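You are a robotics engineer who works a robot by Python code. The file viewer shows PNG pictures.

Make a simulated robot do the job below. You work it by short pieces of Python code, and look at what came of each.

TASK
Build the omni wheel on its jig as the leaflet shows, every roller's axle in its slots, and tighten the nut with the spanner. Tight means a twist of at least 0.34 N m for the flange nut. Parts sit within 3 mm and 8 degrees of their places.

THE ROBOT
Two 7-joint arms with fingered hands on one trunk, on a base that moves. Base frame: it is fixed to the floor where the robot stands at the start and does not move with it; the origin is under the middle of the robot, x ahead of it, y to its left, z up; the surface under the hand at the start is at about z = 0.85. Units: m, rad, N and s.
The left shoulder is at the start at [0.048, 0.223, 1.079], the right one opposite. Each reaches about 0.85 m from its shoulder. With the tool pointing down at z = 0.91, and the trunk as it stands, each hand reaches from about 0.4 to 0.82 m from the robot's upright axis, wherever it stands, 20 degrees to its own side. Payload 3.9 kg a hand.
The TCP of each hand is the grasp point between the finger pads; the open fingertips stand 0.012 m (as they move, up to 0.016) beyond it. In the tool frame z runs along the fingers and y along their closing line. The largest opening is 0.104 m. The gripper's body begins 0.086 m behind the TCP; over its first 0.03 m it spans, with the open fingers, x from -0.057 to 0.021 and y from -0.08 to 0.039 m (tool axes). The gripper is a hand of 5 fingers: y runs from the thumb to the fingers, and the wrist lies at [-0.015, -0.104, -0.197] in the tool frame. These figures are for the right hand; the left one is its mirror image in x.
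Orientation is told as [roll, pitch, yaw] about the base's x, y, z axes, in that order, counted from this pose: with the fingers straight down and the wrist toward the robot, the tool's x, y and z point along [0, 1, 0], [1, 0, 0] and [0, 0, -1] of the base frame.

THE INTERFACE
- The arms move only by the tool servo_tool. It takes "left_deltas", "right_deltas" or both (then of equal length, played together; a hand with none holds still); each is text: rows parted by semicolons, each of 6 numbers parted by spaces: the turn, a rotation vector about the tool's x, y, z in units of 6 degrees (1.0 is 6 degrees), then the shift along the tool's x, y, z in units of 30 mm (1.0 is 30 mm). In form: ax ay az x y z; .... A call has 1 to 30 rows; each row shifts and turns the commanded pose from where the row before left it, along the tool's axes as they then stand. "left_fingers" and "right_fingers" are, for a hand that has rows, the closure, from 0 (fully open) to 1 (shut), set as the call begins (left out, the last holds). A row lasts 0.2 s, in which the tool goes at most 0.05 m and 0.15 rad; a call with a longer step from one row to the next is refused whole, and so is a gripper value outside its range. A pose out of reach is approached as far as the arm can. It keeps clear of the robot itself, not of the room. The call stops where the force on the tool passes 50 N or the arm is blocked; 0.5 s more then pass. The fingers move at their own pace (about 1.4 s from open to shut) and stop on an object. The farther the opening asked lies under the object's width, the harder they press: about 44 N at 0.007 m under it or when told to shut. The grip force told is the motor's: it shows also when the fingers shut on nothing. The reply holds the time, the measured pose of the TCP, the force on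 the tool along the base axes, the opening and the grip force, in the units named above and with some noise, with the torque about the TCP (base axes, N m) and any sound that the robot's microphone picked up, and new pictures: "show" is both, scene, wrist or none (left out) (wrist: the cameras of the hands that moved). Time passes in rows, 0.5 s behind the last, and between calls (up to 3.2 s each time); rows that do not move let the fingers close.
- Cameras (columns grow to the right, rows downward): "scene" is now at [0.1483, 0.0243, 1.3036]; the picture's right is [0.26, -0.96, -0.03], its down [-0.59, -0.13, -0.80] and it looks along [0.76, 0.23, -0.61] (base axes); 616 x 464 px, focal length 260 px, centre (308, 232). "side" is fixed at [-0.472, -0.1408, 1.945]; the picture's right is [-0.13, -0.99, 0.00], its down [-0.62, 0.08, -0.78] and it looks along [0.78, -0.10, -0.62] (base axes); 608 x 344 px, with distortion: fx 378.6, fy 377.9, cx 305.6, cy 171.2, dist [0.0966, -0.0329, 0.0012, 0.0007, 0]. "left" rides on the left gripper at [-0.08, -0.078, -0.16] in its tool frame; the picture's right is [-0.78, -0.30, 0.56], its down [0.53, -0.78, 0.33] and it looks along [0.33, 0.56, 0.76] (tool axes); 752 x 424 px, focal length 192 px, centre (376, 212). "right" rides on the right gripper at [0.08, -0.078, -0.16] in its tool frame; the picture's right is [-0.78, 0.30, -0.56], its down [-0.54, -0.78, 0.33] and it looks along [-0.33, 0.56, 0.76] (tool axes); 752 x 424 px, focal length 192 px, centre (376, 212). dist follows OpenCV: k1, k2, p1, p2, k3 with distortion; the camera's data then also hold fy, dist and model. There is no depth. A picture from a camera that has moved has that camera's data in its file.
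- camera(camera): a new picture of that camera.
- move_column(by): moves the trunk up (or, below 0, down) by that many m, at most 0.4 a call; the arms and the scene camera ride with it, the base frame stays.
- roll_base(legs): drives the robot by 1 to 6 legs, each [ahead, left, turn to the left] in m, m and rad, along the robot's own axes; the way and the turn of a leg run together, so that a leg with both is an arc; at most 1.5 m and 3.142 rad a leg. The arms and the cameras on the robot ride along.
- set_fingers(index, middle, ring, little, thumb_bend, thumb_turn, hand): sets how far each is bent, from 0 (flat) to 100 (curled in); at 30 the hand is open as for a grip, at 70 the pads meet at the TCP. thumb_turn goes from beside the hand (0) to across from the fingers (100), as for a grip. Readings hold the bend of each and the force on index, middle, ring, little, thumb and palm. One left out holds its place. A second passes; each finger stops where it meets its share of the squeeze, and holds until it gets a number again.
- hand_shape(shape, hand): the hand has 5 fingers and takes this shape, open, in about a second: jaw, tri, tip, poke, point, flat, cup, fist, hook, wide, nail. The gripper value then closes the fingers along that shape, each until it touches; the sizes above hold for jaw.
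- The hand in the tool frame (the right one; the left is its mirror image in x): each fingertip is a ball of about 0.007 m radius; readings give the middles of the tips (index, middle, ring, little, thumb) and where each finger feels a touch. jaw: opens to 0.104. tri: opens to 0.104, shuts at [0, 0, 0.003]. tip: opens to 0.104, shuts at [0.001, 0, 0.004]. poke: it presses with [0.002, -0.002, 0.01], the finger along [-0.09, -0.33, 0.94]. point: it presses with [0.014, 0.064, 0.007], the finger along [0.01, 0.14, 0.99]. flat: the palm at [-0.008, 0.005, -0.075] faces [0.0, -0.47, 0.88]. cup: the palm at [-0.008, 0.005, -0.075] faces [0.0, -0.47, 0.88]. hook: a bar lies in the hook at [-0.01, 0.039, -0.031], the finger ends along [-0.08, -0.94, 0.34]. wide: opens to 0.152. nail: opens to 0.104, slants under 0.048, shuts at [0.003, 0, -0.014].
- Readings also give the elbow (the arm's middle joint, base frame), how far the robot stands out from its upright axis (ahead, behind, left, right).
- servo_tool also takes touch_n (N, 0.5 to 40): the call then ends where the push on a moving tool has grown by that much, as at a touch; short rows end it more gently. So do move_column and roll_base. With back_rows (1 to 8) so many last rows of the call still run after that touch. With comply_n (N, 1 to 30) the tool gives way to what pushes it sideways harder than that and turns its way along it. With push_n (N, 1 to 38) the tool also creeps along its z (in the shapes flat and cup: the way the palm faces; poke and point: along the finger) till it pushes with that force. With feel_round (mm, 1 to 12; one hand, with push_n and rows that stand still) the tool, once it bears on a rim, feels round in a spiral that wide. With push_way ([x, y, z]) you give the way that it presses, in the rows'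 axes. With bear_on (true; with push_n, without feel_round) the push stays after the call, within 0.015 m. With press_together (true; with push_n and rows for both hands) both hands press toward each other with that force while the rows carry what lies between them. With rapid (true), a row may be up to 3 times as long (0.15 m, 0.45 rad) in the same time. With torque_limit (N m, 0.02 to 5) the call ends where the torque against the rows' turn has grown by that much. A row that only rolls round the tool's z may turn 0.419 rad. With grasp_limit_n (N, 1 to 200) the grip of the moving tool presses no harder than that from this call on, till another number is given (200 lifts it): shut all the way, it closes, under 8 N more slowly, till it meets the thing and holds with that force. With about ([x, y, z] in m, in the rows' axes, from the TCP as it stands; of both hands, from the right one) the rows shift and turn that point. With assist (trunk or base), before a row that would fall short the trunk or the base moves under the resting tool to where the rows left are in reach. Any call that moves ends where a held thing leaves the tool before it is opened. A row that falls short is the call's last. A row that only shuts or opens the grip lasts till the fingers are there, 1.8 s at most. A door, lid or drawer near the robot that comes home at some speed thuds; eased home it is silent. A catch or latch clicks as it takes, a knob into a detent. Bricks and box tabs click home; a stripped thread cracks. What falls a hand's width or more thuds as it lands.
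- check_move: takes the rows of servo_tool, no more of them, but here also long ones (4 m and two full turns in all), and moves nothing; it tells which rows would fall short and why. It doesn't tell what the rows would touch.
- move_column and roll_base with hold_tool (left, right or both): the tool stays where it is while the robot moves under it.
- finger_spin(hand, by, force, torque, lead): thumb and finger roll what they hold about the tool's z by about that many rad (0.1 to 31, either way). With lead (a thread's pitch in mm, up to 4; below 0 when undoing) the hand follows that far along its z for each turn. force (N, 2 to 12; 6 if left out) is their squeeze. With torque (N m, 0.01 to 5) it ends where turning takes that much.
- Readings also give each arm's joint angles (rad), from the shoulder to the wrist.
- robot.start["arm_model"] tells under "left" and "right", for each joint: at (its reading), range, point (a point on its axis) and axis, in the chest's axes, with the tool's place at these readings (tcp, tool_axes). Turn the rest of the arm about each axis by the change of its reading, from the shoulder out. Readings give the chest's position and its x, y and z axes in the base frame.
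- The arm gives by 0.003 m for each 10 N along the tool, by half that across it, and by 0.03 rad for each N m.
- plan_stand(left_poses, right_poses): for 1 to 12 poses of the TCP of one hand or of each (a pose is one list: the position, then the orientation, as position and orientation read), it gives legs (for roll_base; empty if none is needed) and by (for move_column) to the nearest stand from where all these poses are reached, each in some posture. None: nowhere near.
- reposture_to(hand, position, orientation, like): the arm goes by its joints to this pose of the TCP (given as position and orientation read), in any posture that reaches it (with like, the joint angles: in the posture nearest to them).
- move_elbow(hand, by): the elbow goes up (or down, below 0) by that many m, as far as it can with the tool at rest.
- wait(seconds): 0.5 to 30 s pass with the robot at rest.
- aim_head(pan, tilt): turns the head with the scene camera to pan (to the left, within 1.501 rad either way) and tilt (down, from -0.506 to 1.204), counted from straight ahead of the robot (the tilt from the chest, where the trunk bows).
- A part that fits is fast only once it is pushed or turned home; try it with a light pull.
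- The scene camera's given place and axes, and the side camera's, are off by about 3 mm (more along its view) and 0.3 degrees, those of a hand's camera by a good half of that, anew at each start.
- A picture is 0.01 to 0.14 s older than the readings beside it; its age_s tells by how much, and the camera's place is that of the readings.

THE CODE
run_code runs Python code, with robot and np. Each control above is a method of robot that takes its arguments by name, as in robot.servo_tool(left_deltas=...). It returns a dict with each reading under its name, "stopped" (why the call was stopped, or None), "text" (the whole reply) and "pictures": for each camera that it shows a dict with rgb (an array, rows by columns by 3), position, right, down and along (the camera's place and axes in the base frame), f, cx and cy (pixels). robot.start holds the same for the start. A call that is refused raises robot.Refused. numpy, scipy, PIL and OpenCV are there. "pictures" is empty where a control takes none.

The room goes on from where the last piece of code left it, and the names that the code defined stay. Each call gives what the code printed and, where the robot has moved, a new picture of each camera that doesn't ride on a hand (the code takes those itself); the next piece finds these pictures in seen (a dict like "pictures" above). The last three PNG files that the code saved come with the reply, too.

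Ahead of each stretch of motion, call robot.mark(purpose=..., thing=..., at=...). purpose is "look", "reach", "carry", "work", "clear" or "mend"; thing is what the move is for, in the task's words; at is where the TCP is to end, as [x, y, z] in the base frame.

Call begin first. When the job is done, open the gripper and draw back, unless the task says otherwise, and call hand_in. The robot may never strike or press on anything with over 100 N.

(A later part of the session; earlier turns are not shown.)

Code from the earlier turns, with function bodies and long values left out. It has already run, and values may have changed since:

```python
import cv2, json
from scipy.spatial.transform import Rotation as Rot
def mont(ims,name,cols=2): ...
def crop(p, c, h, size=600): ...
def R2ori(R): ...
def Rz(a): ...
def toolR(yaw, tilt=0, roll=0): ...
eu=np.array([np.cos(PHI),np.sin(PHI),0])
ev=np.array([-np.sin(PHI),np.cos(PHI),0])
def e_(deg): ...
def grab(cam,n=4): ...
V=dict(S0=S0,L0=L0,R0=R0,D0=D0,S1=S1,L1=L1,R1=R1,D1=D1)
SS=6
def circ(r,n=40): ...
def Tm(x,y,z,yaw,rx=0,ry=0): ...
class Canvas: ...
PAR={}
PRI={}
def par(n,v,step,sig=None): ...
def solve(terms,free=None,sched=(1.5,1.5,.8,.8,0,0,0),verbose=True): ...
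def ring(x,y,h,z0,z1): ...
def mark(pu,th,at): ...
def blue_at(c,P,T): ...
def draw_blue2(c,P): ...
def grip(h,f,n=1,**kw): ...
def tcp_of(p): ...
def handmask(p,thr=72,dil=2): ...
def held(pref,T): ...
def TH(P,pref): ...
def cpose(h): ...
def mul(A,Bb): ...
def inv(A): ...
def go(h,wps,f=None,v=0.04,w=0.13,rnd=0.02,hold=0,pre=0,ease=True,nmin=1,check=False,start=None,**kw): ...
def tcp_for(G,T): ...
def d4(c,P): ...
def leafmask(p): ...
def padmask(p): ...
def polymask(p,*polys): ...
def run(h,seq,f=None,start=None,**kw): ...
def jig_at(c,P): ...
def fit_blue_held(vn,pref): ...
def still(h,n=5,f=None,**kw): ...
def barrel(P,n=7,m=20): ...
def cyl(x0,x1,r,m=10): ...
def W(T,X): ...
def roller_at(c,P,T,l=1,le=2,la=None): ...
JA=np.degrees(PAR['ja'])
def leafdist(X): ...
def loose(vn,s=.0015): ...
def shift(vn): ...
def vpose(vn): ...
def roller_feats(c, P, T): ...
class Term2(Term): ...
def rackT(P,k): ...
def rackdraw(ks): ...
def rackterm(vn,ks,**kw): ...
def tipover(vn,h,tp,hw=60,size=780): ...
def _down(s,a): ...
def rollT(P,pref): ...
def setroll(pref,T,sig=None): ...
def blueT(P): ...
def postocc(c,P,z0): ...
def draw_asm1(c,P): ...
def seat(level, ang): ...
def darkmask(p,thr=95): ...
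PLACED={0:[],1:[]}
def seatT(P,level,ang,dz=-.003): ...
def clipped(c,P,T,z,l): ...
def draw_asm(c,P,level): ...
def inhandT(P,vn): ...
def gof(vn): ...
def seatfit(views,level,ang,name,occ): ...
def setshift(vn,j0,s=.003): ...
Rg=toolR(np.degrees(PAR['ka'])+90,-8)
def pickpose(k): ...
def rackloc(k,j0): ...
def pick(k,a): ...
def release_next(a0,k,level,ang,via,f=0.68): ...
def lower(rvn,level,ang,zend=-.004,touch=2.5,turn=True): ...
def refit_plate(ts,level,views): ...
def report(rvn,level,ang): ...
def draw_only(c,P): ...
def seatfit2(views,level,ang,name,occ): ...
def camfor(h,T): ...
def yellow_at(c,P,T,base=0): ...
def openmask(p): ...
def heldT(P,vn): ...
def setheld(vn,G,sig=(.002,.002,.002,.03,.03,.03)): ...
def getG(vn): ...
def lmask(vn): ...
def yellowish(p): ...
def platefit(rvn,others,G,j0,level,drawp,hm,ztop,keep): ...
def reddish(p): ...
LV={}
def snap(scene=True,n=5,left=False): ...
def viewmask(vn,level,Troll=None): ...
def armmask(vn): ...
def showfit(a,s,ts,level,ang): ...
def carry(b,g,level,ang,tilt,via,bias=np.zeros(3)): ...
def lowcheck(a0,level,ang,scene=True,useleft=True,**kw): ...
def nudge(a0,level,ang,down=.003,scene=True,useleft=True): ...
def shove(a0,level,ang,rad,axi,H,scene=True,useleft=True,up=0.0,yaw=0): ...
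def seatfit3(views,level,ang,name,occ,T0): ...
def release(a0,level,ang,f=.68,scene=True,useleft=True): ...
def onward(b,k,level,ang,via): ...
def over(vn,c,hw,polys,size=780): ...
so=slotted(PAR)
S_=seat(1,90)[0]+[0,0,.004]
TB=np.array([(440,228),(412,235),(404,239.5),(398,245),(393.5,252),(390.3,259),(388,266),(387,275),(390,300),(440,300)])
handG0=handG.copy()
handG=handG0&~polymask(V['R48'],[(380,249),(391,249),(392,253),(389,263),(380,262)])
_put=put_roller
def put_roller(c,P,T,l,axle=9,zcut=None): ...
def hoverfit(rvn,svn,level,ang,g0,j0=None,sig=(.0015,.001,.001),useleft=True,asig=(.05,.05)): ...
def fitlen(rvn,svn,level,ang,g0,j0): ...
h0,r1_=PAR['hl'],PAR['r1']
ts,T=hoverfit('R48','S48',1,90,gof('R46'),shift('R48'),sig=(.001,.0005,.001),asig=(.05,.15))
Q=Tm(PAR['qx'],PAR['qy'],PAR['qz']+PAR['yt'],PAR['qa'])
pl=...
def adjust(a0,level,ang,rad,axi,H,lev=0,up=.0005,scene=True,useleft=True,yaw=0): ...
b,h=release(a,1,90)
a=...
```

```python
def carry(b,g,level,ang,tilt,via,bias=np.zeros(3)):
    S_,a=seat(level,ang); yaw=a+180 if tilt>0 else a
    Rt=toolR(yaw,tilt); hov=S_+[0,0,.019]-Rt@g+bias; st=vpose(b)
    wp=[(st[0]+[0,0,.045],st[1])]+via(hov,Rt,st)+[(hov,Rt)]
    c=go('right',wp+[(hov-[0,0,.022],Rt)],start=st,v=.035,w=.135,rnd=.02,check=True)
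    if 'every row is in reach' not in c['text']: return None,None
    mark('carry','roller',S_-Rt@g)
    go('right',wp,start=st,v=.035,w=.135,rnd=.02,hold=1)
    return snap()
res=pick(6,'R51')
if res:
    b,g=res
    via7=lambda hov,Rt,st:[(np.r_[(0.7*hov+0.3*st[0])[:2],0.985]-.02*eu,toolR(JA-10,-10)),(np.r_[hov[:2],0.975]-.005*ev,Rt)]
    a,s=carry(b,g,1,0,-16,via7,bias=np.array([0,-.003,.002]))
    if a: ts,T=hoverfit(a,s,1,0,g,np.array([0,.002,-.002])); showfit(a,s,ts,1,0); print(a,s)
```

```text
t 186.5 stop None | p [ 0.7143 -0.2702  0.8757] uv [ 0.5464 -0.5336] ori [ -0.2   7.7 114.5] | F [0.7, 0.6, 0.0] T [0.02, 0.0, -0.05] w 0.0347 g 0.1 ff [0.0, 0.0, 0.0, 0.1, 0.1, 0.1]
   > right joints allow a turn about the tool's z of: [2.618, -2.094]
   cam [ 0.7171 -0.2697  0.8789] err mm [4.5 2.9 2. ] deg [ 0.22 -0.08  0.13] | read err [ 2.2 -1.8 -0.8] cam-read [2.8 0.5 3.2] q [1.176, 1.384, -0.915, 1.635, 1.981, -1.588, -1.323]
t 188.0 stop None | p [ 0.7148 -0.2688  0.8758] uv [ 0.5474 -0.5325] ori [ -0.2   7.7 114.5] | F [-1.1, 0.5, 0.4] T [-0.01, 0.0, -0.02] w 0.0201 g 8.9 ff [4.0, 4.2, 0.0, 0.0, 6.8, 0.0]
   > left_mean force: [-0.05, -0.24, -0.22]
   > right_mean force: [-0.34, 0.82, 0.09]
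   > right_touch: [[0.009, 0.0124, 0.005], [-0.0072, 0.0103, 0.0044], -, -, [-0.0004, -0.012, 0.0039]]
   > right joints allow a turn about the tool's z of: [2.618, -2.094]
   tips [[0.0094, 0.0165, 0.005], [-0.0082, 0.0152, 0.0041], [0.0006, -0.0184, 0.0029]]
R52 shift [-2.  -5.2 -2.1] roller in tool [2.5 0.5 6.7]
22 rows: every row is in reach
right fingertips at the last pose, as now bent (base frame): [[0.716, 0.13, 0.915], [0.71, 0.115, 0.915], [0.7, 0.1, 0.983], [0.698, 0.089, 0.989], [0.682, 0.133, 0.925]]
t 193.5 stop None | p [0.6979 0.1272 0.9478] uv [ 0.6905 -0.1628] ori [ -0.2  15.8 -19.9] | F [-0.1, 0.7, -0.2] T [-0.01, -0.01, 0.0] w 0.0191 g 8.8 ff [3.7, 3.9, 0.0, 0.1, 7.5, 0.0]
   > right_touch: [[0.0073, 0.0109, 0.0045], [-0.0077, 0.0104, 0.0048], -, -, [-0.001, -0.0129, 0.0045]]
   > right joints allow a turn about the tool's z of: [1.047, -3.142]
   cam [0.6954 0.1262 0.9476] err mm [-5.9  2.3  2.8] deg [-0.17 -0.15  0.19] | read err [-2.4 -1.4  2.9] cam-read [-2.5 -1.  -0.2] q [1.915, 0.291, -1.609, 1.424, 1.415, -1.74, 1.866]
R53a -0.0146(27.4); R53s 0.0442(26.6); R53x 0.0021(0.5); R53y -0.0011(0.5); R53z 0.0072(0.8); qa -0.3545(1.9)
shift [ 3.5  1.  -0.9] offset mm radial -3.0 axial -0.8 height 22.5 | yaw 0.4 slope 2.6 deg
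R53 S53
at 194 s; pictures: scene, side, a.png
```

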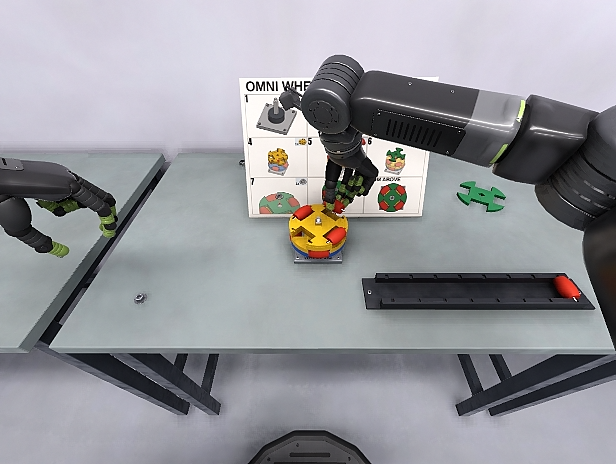

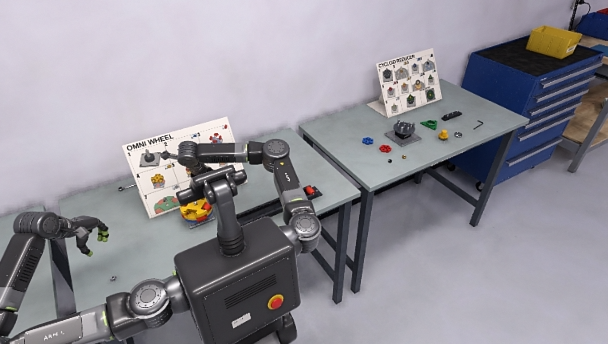

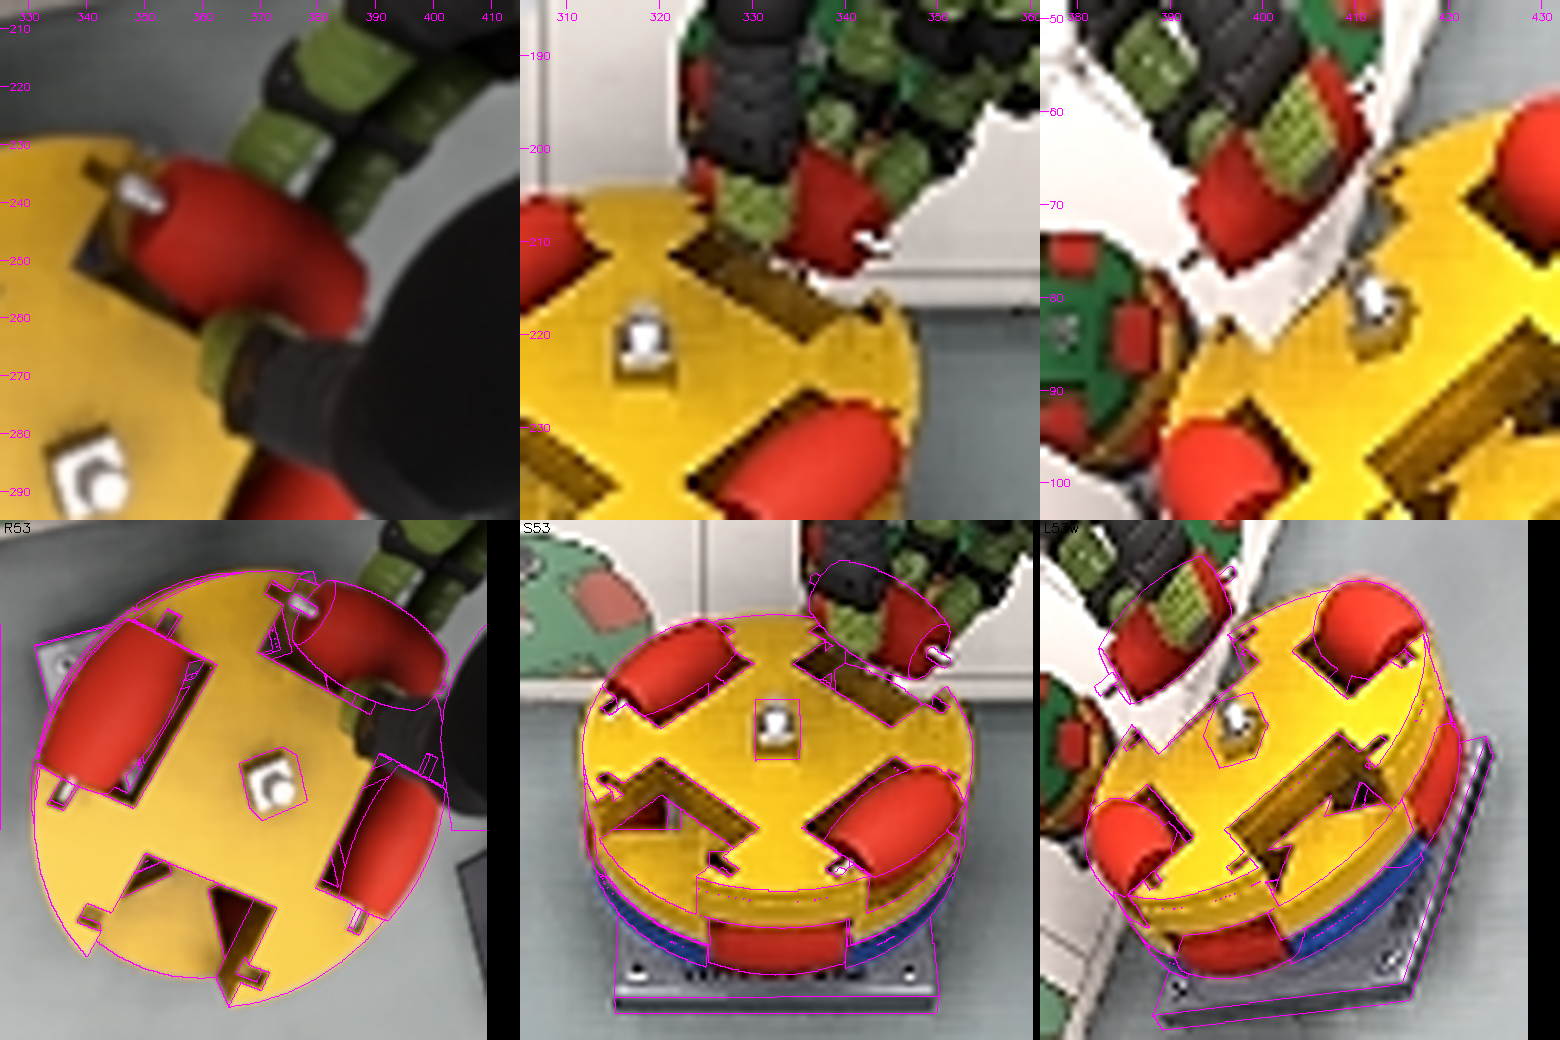

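```python
def approach(a0,level,ang,zend=.0115,scene=True,useleft=True):
    T=inhandT(PAR,a0); S_,aa=seat(level,ang); st=vpose(a0); dlt=S_-T[0]; H=-dlt[2]-zend
    ax=T[1][:,0]*np.sign(T[1][:,0]@e_(aa+90)); Q=Rot.from_rotvec(np.cross(ax,e_(aa+90))*.7).as_matrix()
    p1=T[0]+Q@(st[0]-T[0])+[dlt[0],dlt[1],0]; R1=Q@st[1]
    run('right',[(p1-[0,0,H*x],R1) for x in(.25,.65,1)],start=st)
    a,s=snap(); ts,T=hoverfit(a,s if scene else None,level,ang,gof(a0),shift(a0),sig=(.0007,.0005,.0007),useleft=useleft)
    return a,s
def lower(rvn,level,ang,zend=-.004,touch=2.5,turn=True):
    T=inhandT(PAR,rvn); S_,a=seat(level,ang); st=vpose(rvn); dlt=S_-T[0]; H=-dlt[2]-zend
    ax=T[1][:,0]*np.sign(T[1][:,0]@e_(a+90)); w=np.cross(ax,e_(a+90))*(0.5 if turn else 0); Q=Rot.from_rotvec(w).as_matrix()
    p1=T[0]+Q@(st[0]-T[0])+[dlt[0],dlt[1],0]; R1=Q@st[1]
    zs=[0,min(.001,H)]
    while zs[-1]<H-1e-6: zs.append(min(H,zs[-1]+.0016))
    return run('right',[(p1-[0,0,z],R1) for z in zs],start=st,touch_n=touch)
def lowcheck(a0,level,ang,scene=True,useleft=True,**kw):
    lower(a0,level,ang,**kw); a,s=snap()
    ts,T=hoverfit(a,s if scene else None,level,ang,gof(a0),shift(a0),sig=(.0007,.0005,.0007),useleft=useleft,asig=(.05,.12))
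    showfit(a,s,ts,level,ang); return a,s
a,s=approach('R53',1,0)
a,s=lowcheck(a,1,0)
```

```text
t 194.6 stop None | p [0.7011 0.128  0.9344] uv [ 0.6937 -0.1634] ori [ -2.1  16.  -21. ] | F [0.5, -0.3, -0.8] T [0.02, 0.02, -0.02] w 0.0191 g 8.7 ff [3.7, 3.8, 0.0, 0.0, 7.5, 0.0]
   > right_touch: [[0.0078, 0.0112, 0.005], [-0.0077, 0.0109, 0.005], -, -, [0.0004, -0.0132, 0.0038]]
   > right joints allow a turn about the tool's z of: [1.047, -2.967]
   cam [0.7012 0.1276 0.9366] err mm [-0.8  0.5  0.8] deg [-0.06  0.43 -0.19] | cam-read [ 0.1 -0.4  2.2] chest [0.182, -0.0466, 1.0834]
R54a -0.0159(25.6); R54s 0.0211(25.6); R54x 0.0020(0.4); R54y -0.0012(0.4); R54z 0.0074(0.5); qa -0.3519(1.9)
shift [ 2.3  0.9 -1.6] offset mm radial 0.6 axial 1.6 height 10.5 | yaw 0.2 slope -0.7 deg
t 196.2 stop stopped in row 5 (right hand): the force on the tool changed by as much as was asked; the commanded pose now lies on the row's line, as far along as the tool got | p [0.7011 0.1264 0.9331] uv [ 0.6931 -0.1649] ori [ -2.1  16.1 -21. ] | F [0.0, 0.3, 0.7] T [-0.02, 0.05, 0.01] w 0.0191 g 9.2 ff [3.5, 4.2, 0.1, 0.0, 8.7, 0.1]
   > right_touch: [[0.0088, 0.0106, 0.0046], [-0.0076, 0.0098, 0.0041], -, -, [0.0002, -0.0129, 0.0037]]
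   > right joints allow a turn about the tool's z of: [1.047, -2.967]
   > stopped in row 5 (right hand): the force on the tool changed by as much as was asked; the commanded pose now lies on the row's line, as far along as the tool got
   cam [0.7017 0.1255 0.9337] err mm [-0.7 -1.7 13.3] deg [-0.22  0.07  0.02] | cam-read [ 0.6 -0.9  0.6] chest [0.1818, -0.0467, 1.0834]
R55a 0.0167(27.5); R55s -0.0065(31.3); R55x 0.0023(0.4); R55y -0.0013(0.4); R55z 0.0078(0.5); qa -0.3570(1.7)
shift [ 1.2  0.8 -1.1] offset mm radial 0.7 axial -0.2 height 7.8 | yaw -0.9 slope -2.6 deg
at 196 s; pictures: scene, side, a.png
```

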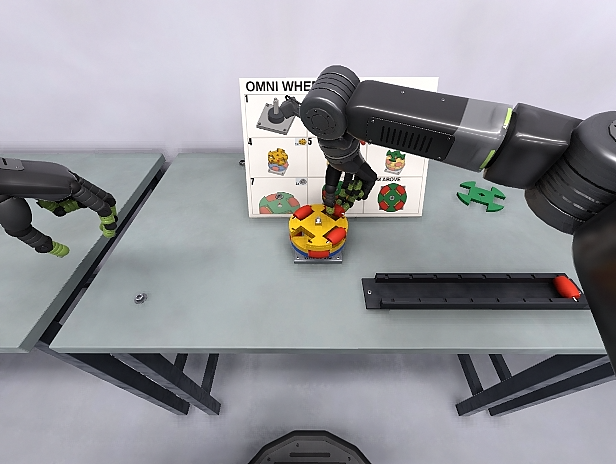

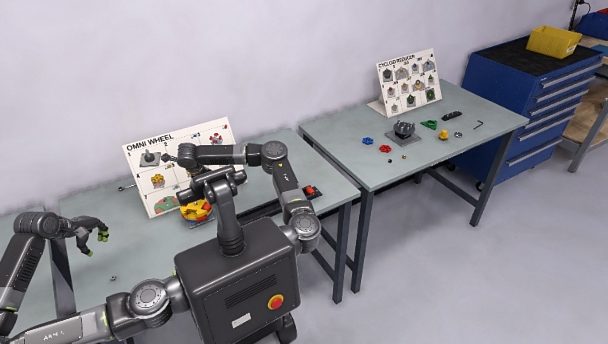

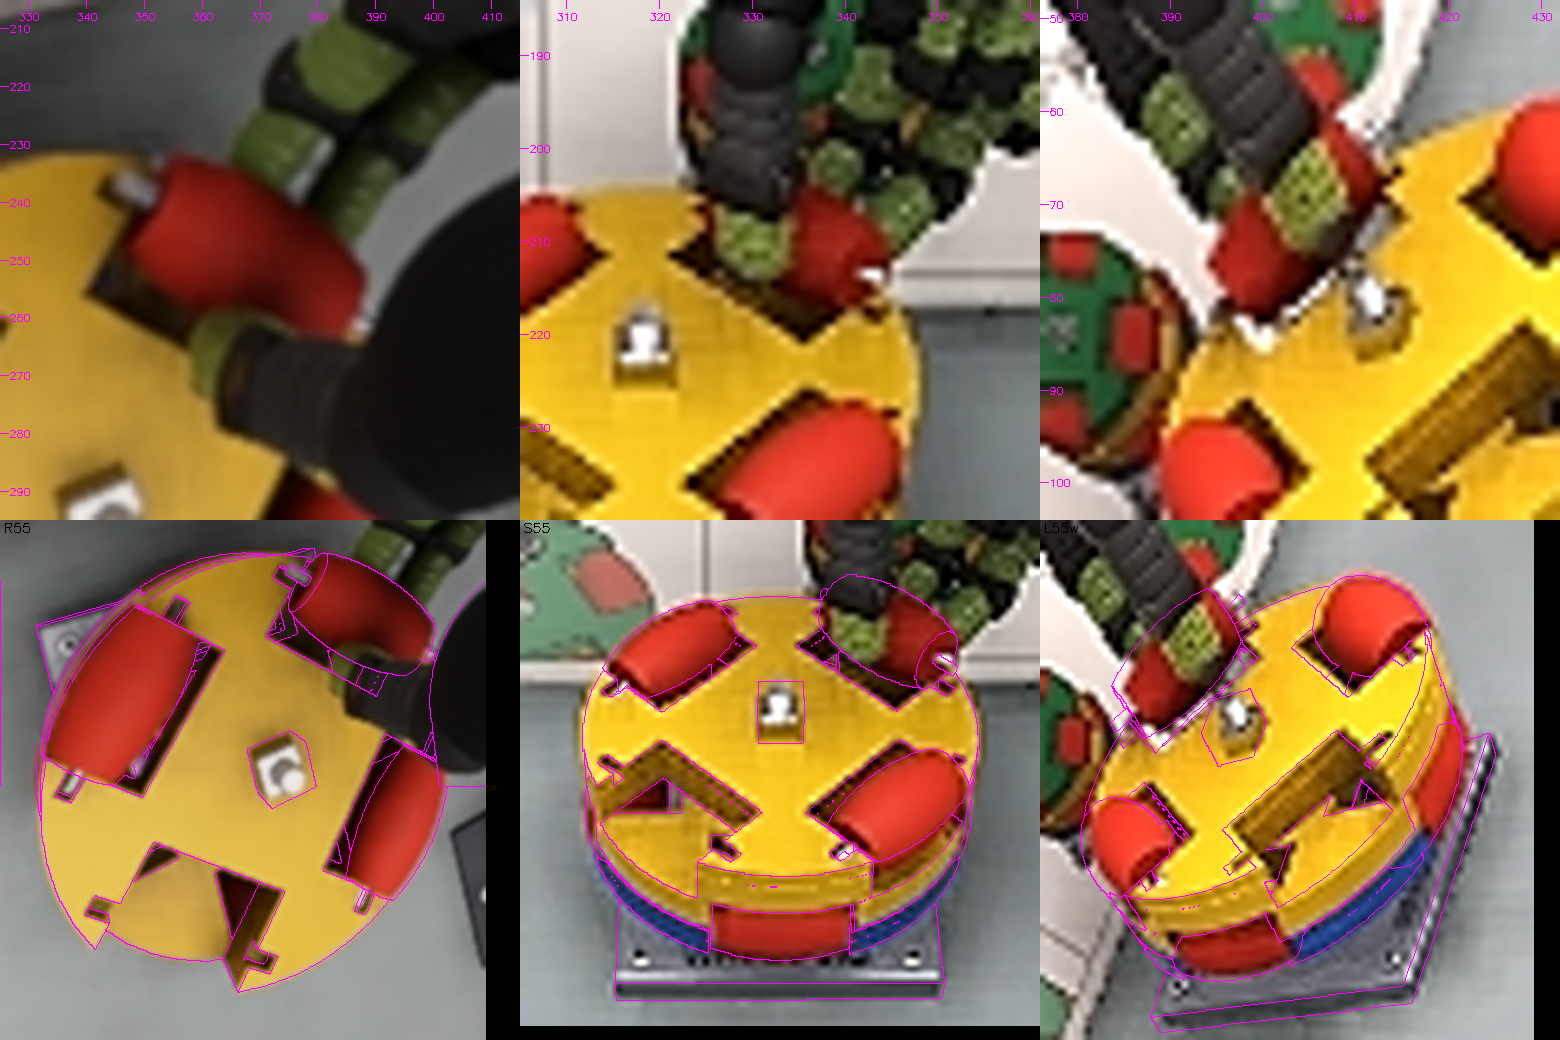

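```python
a,s=adjust(a,1,0,-.6,1.2,.012,lev=1.0,up=.0004,yaw=.5)
```

```text
t 198.8 stop stopped in row 11 (right hand): the force on the tool changed by as much as was asked; the commanded pose now lies on the row's line, as far along as the tool got | p [0.7009 0.1266 0.9251] uv [ 0.693  -0.1646] ori [ -0.9  16.1 -20.2] | F [0.7, 0.5, 0.1] T [0.02, 0.02, -0.01] w 0.0192 g 9.1 ff [4.0, 4.3, 0.0, 0.1, 8.5, 0.0]
   > right_touch: [[0.0077, 0.0114, 0.0035], [-0.0078, 0.0098, 0.0044], -, -, [0.0004, -0.0141, 0.0037]]
   > right joints allow a turn about the tool's z of: [1.047, -2.967]
   > stopped in row 11 (right hand): the force on the tool changed by as much as was asked; the commanded pose now lies on the row's line, as far along as the tool got
   cam [0.7001 0.126  0.925 ] err mm [-2.6 -1.5  4.4] deg [ 0.14 -0.02  0.19] | cam-read [-0.8 -0.6 -0.1] chest [0.1819, -0.0467, 1.0833]
R56a -0.0131(27.8); R56s 0.0098(28.6); R56x 0.0021(0.5); R56y -0.0013(0.4); R56z 0.0078(0.6); qa -0.3570(1.5)
shift [1.7 1.1 0. ] offset mm radial -0.7 axial 0.1 height 0.3 | yaw 0.9 slope -0.1 deg
at 199 s; pictures: scene, side, a.png
```

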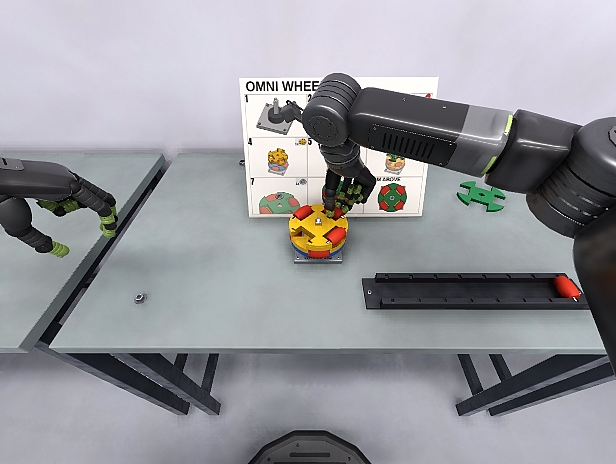

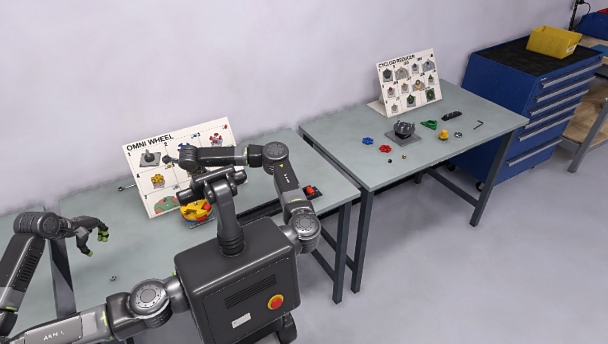

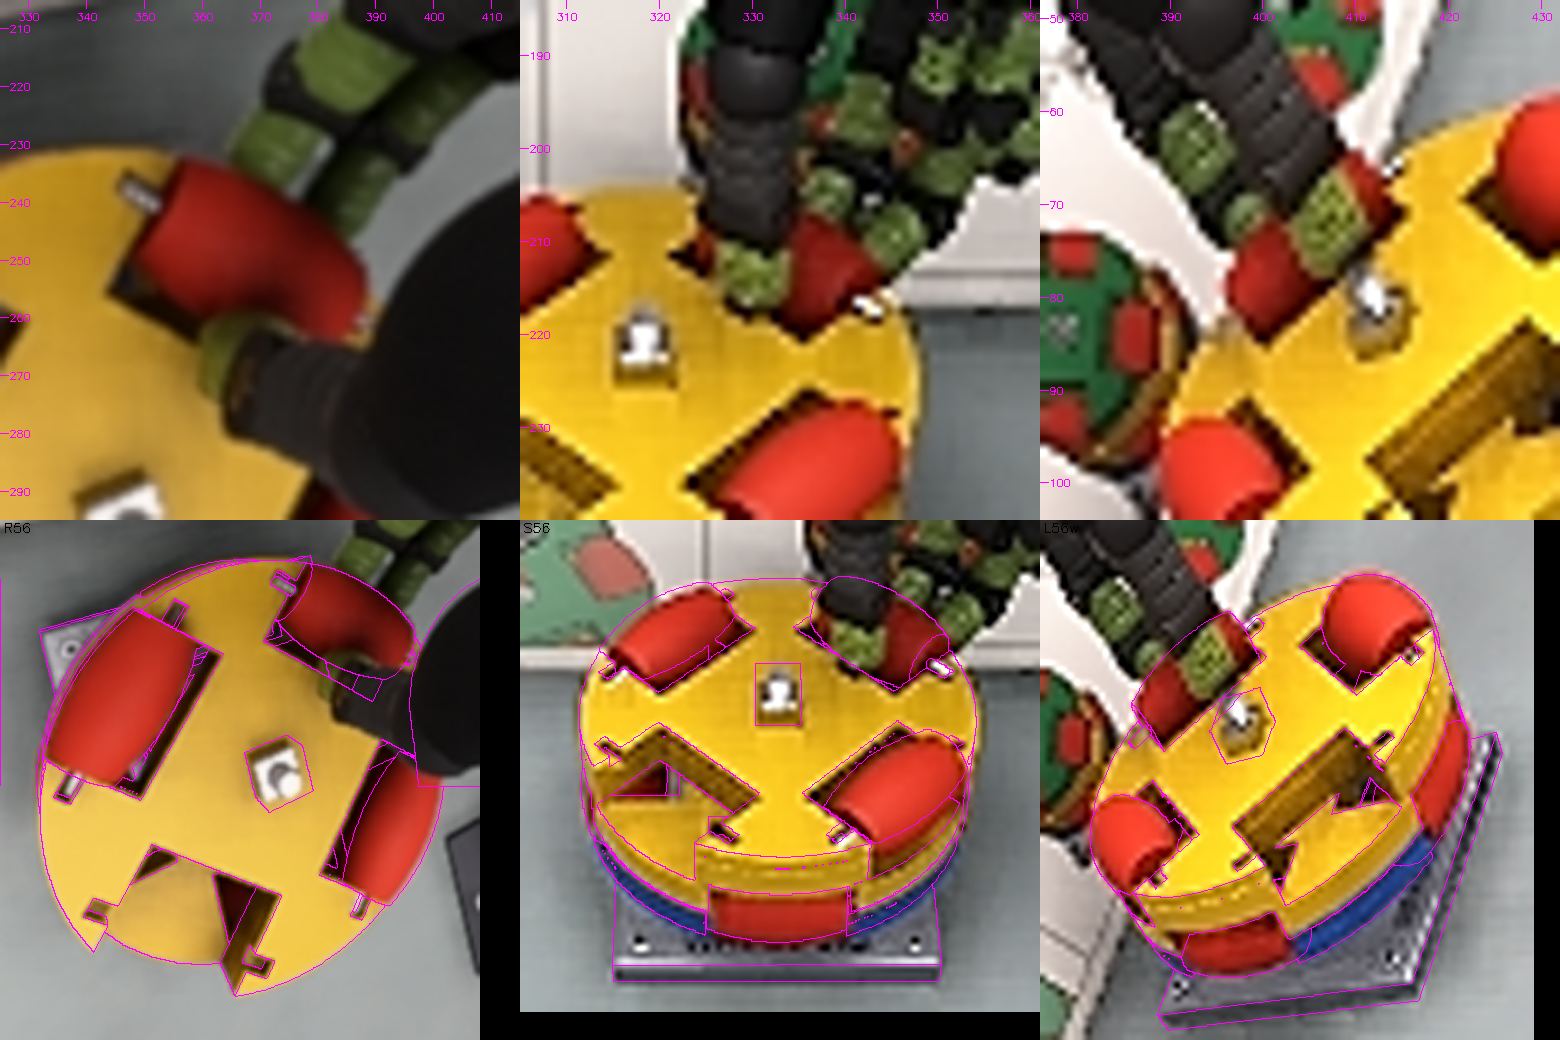

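```python
b,h=release(a,1,0)
def onward(b,k,level,ang,via):
    PLACED[level].append(ang); st=vpose(b); pg=pickpose(k); mark('reach','roller',pg)
    go('right',[(st[0]-st[1][:,2]*.035,st[1])]+via(st,pg)+[(pg+[0,.003,.027],Rg)],start=st,v=.035,w=.135,rnd=.02,hold=1)
    a,ts2=rackloc(k,shift('R51'))
    mont([crop(grab('scene',6),(318,230),36,520),crop(grab('left'),(.656,.146,.90),38,520)]+[t.show(520) for t in ts2[:1]],'b.png',3)
    return a
if h<-.0012: a=onward(b,7,1,0,lambda st,pg:[(np.r_[st[0][:2]-.015*ev[:2],.982],toolR(JA-38,-15)),(np.r_[(.4*pg+.6*st[0])[:2],.98]-.01*eu,toolR(JA+15,-10)),(pg+[0,0,.058],Rg)]); print(a)
```

```text
t 200.4 stop None | p [0.7009 0.1265 0.9249] uv [ 0.6929 -0.1647] ori [ -0.9  16.  -20.2] | F [0.5, 0.2, 0.2] T [0.01, 0.01, 0.02] w 0.0334 g 0.0 ff [0.0, 0.0, 0.1, 0.1, 0.0, 0.0]
   > left_mean force: [0.07, 0.03, 0.06]
   > right_mean force: [0.17, -0.09, -0.06]
   > right joints allow a turn about the tool's z of: [1.047, -2.967]
   tips [[0.0096, 0.0235, 0.0042], [-0.0081, 0.023, 0.0042], [-0.0001, -0.0252, 0.0031]]
  end -23.8 radial -1.2 h -3.1
  end 24.1 radial -0.7 h -1.8
t 205.8 stop None | p [ 0.7296 -0.3135  0.9012] uv [ 0.5431 -0.5794] ori [ -0.3   7.7 114. ] | F [-1.0, -0.1, 0.8] T [0.0, -0.01, 0.01] w 0.0335 g 0.0 ff [0.1, 0.1, 0.0, 0.0, 0.0, 0.1]
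   > right joints allow a turn about the tool's z of: [2.967, -1.745]
   cam [ 0.7318 -0.3112  0.9032] err mm [ 0.2  0.6 -0.7] deg [ 0.31 -0.12 -0.25] | read err [-1.  -1.2 -2.8] cam-read [2.2 2.3 2. ] q [1.646, 1.433, -1.401, 1.51, 2.065, -1.627, -1.45]
R58 shift [-1.3 -4.9 -3. ] to go mm [  1.1   1.2 -23.3] roller in tool [-1.4  2.3 31.2]
R58
at 206 s; pictures: scene, side, a.png, b.png
```

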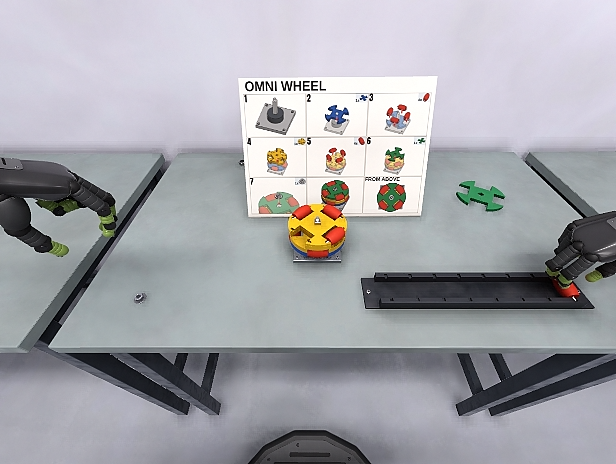

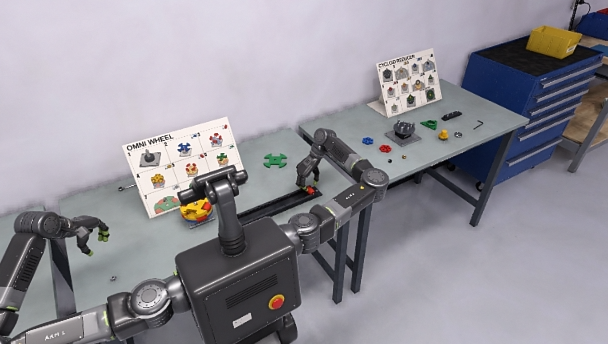

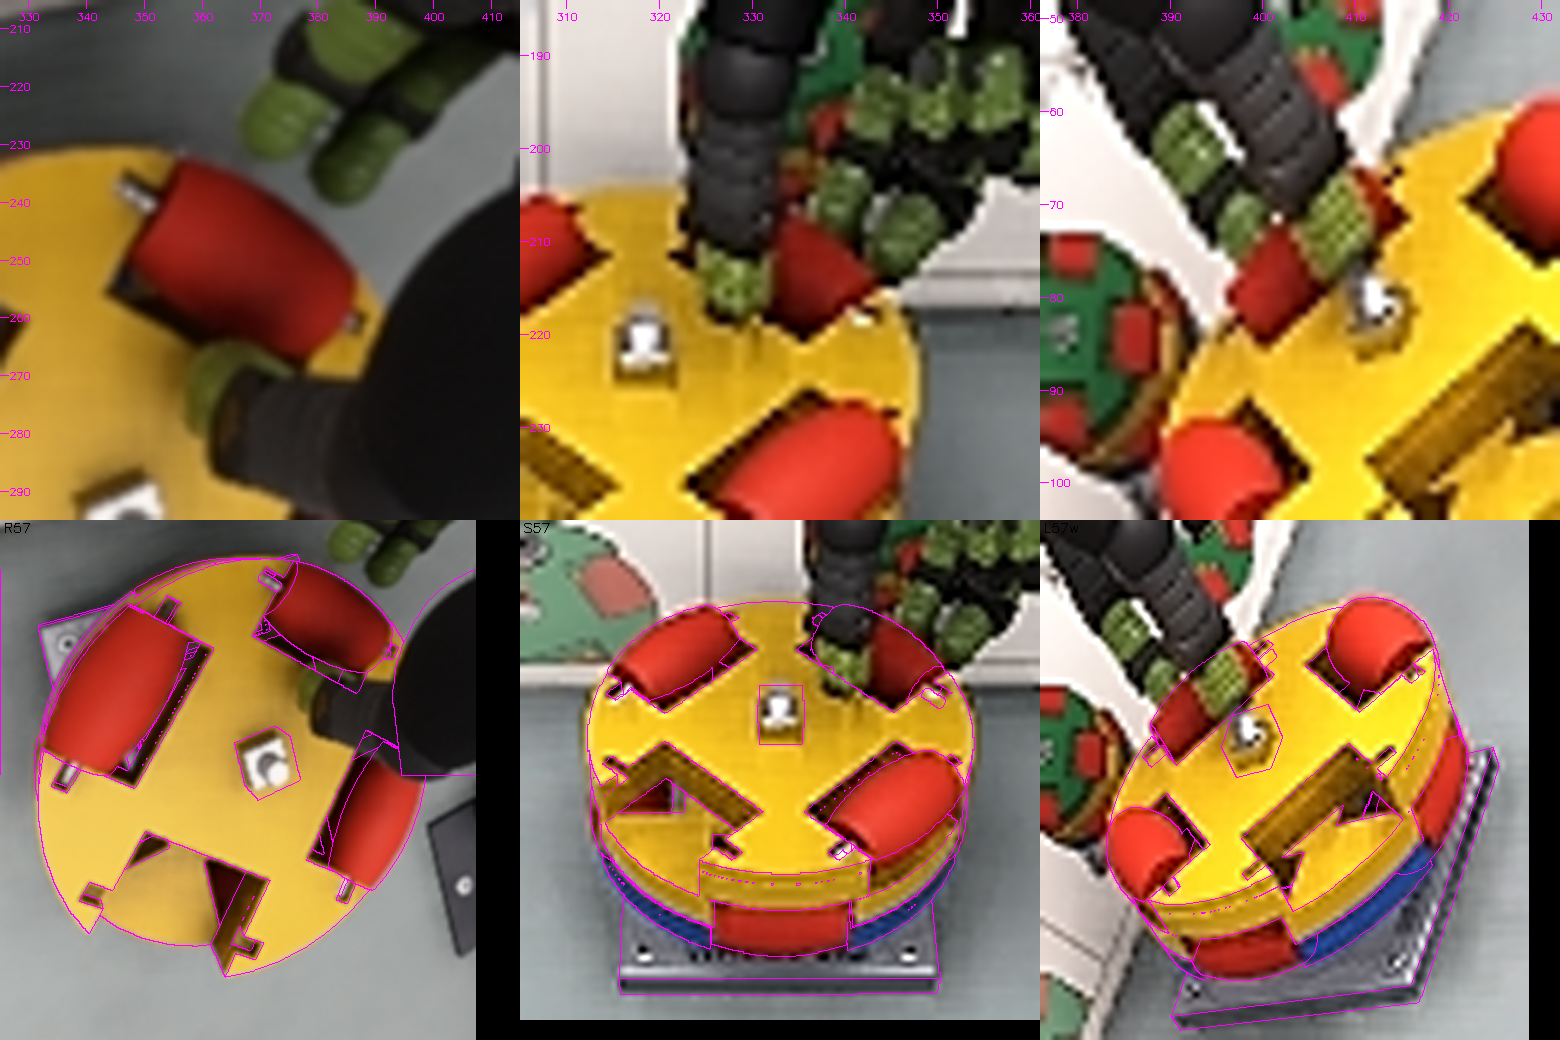

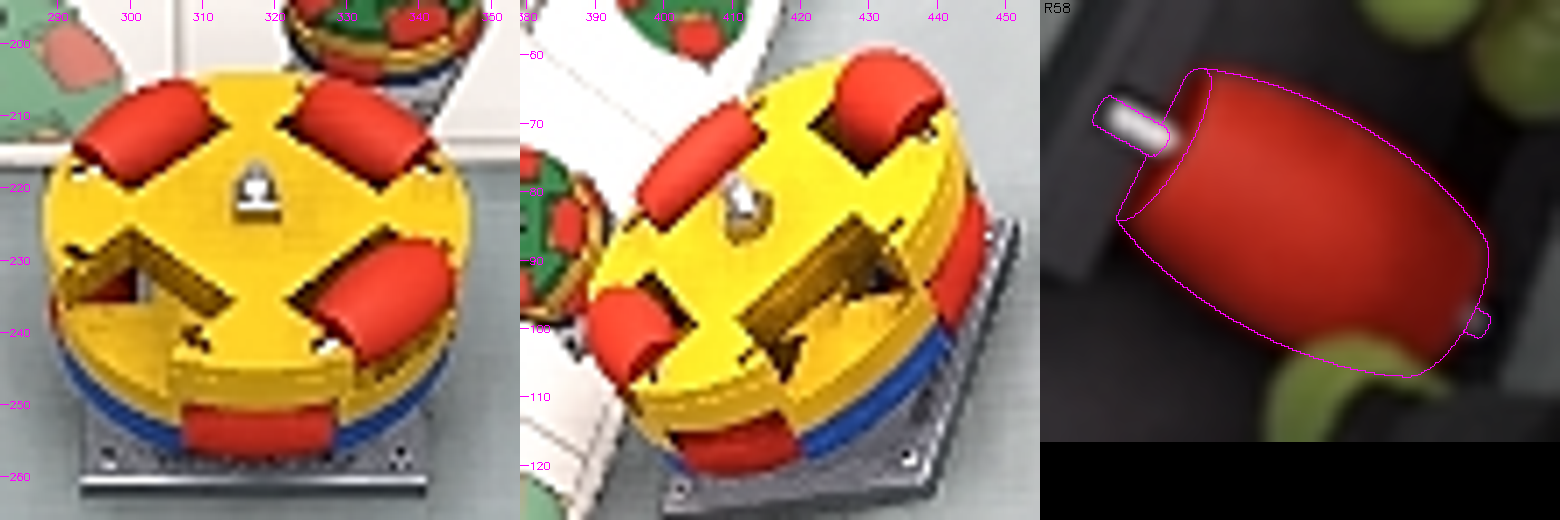

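```python
import inspect
mont([crop(grab('scene',6),(330,232),150,700),crop(grab('right'),(376,212),150,700)],'a.png',2)
```

```text
at 206 s; pictures: a.png
```

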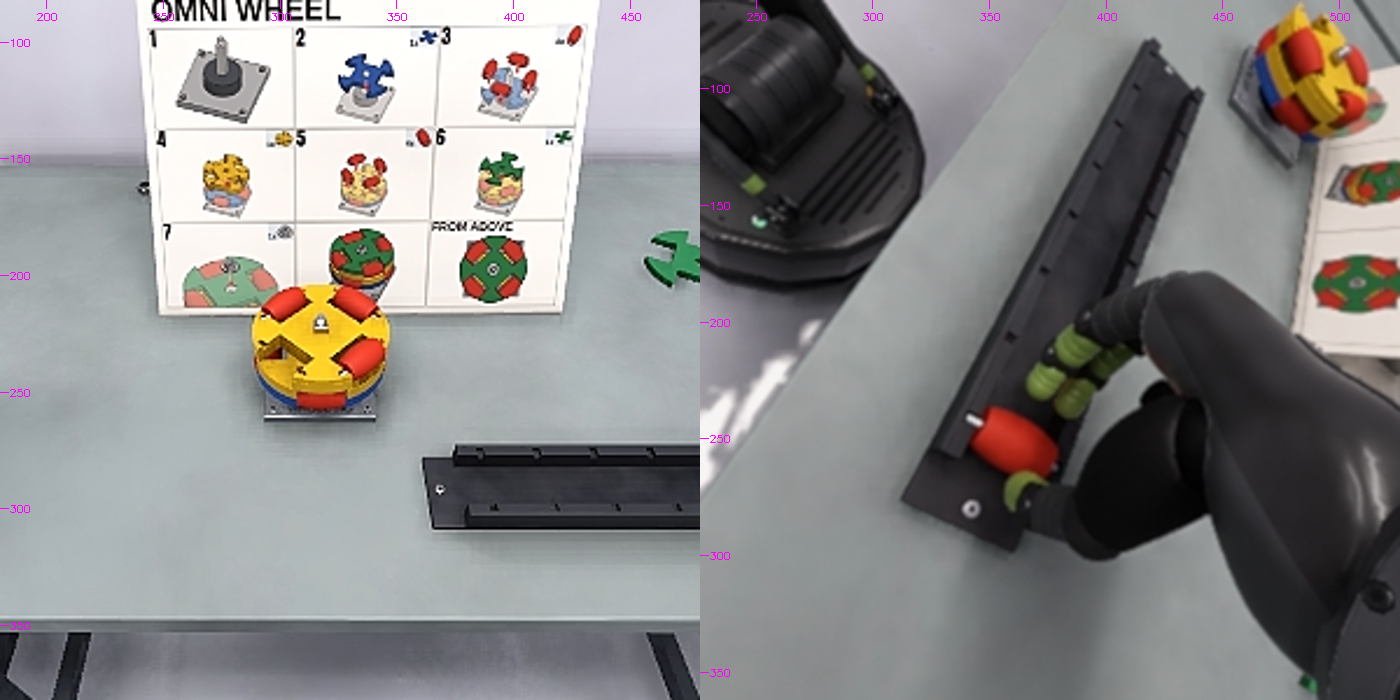

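```python
JA=np.degrees(PAR['ja'])
pg=pickpose(7); print(pg, R2ori(Rg) if 'R2ori' in globals() else '')
res=pick(7,'R58'); b,g=res
mont([crop(V[b],(370,250),45,520)],'a.png',1)
S_,a=seat(1,180); print(S_,a)
st=vpose(b)
for tilt in (20,15,10):
    Rt=toolR(a+180,tilt); hov=S_+[0,0,.019]-Rt@g
    mid=(st[0]+hov)/2; mid[2]=.98
    wp=[(st[0]+[0,0,.045],st[1]),(mid,toolR(45,tilt/2)),(np.r_[hov[:2],.975],toolR(a+180-360+8,tilt)),(hov,Rt)]
    c=go('right',wp+[(hov-[0,0,.022],Rt)],start=st,v=.035,w=.135,rnd=.02,check=True)
```

```text
[ 0.73158378 -0.31478922  0.87691616] [0.         0.13962634 1.99395189]
t 207.4 stop None | p [ 0.7314 -0.312   0.8806] uv [ 0.5453 -0.5787] ori [ -0.2   8.3 114.7] | F [0.0, -0.7, -0.4] T [0.0, 0.02, 0.01] w 0.0335 g 0.0 ff [0.0, 0.0, 0.0, 0.1, 0.0, 0.0]
   > right joints allow a turn about the tool's z of: [2.967, -1.92]
   cam [ 0.7327 -0.3109  0.8822] err mm [1.1 3.8 5.3] deg [-0.18 -0.38  0.26] | read err [0.7 0.3 2.7] cam-read [1.3 1.1 1.6] q [1.604, 1.429, -1.419, 1.51, 2.053, -1.58, -1.482]
t 209.1 stop None | p [ 0.7302 -0.3105  0.8802] uv [ 0.5448 -0.5769] ori [ -0.2   8.3 114.7] | F [-0.3, 2.2, 0.6] T [0.01, 0.04, 0.04] w 0.0201 g 9.2 ff [4.1, 4.1, 0.0, 0.0, 5.9, 0.0]
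   > left_mean force: [0.0, 0.01, 0.1]
   > right_mean force: [-0.45, 0.66, 0.11]
   > right_touch: [[0.0086, 0.01, 0.0053], [-0.008, 0.0097, 0.0046], -, -, [-0.0005, -0.0132, 0.0048]]
   > right joints allow a turn about the tool's z of: [2.967, -1.92]
   tips [[0.008, 0.0158, 0.0048], [-0.0085, 0.0146, 0.0043], [0.0003, -0.0181, 0.0023]]
R59 shift [-1.7 -4.7 -2.6] roller in tool [-0.2 -0.5 10.7]
[0.61180118 0.16267117 0.91754685] 159.53217800734933
22 rows: every row is in reach
right fingertips at the last pose, as now bent (base frame): [[0.627, 0.171, 0.927], [0.62, 0.155, 0.926], [0.575, 0.155, 0.981], [0.569, 0.146, 0.986], [0.595, 0.175, 0.917]]
22 rows: every row is in reach
right fingertips at the last pose, as now bent (base frame): [[0.628, 0.171, 0.925], [0.621, 0.155, 0.925], [0.581, 0.153, 0.984], [0.575, 0.144, 0.988], [0.595, 0.174, 0.919]]
22 rows: every row is in reach
right fingertips at the last pose, as now bent (base frame): [[0.629, 0.17, 0.924], [0.622, 0.154, 0.924], [0.586, 0.151, 0.985], [0.581, 0.141, 0.99], [0.595, 0.174, 0.92]]
at 209 s; pictures: scene, side, a.png
```

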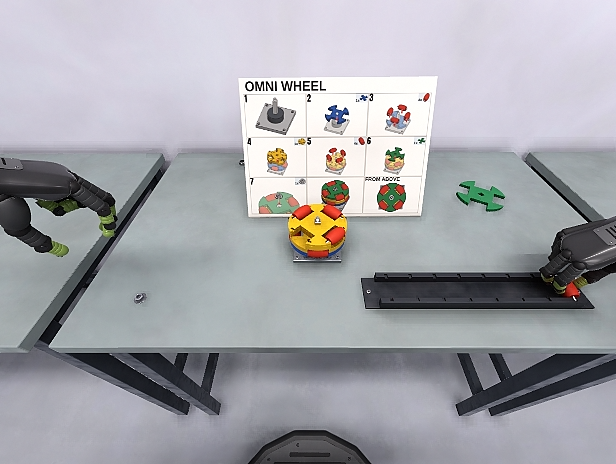

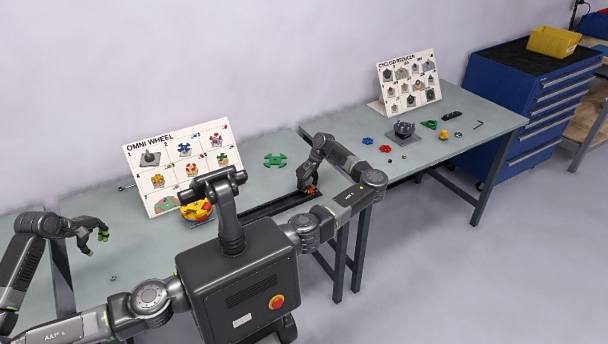

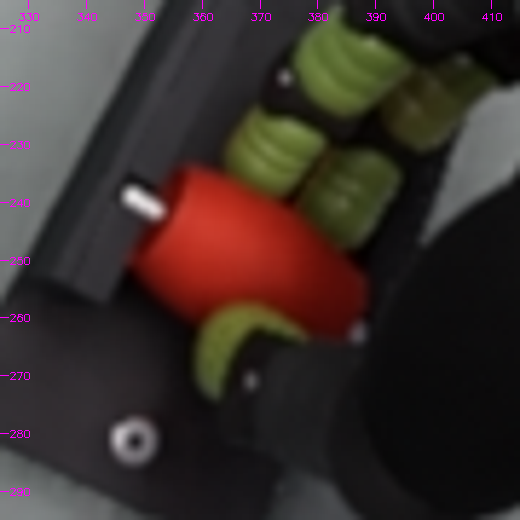

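```python
via=lambda hov,Rt,st:[(np.r_[((st[0]+hov)/2)[:2],.975],toolR(45,10)),(np.r_[hov[:2]+[-.004,-.012],.972],toolR(-14,20))]
a,s=carry(b,g,1,180,20,via)
ts,T=hoverfit(a,s,1,180,g,np.array([.002,.001,-.001]))
showfit(a,s,ts,1,180)
```

```text
22 rows: every row is in reach
right fingertips at the last pose, as now bent (base frame): [[0.627, 0.171, 0.927], [0.62, 0.155, 0.926], [0.575, 0.155, 0.981], [0.569, 0.146, 0.986], [0.594, 0.174, 0.917]]
t 214.0 stop stopped in row 22 (right hand): the held thing left the tool; the commanded pose is now the measured one | p [0.6068 0.1705 0.9498] uv [ 0.6243 -0.0867] ori [ -0.3 -19.8 -20.3] | F [-0.1, 0.2, 0.8] T [0.01, 0.01, -0.02] w 0.0032 g 0.1 ff [0.0, 0.1, 0.1, 0.0, 0.1, 0.1]
   > right joints allow a turn about the tool's z of: [0.873, -4.363]
   > stopped in row 22 (right hand): the held thing left the tool; the commanded pose is now the measured one
   cam [0.6072 0.1697 0.951 ] err mm [-2.6  6.   3.9] deg [-0.12  0.22 -0.03] | read err [-1.7  1.9  2. ] cam-read [ 0.4 -0.8  1.2] q [2.047, -0.12, -1.834, 1.597, 1.244, -2.014, 2.342]
R60a -0.0053(30.4); R60s -0.0373(37.5); R60x -0.0008(0.6); R60y -0.0015(0.6); R60z 0.0106(0.8); qa -0.3493(5.6)
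shift [ 1.2  1.8 -1.2] offset mm radial 4.1 axial -6.6 height 21.8 | yaw -0.9 slope 2.3 deg
at 214 s; pictures: scene, side, a.png
```

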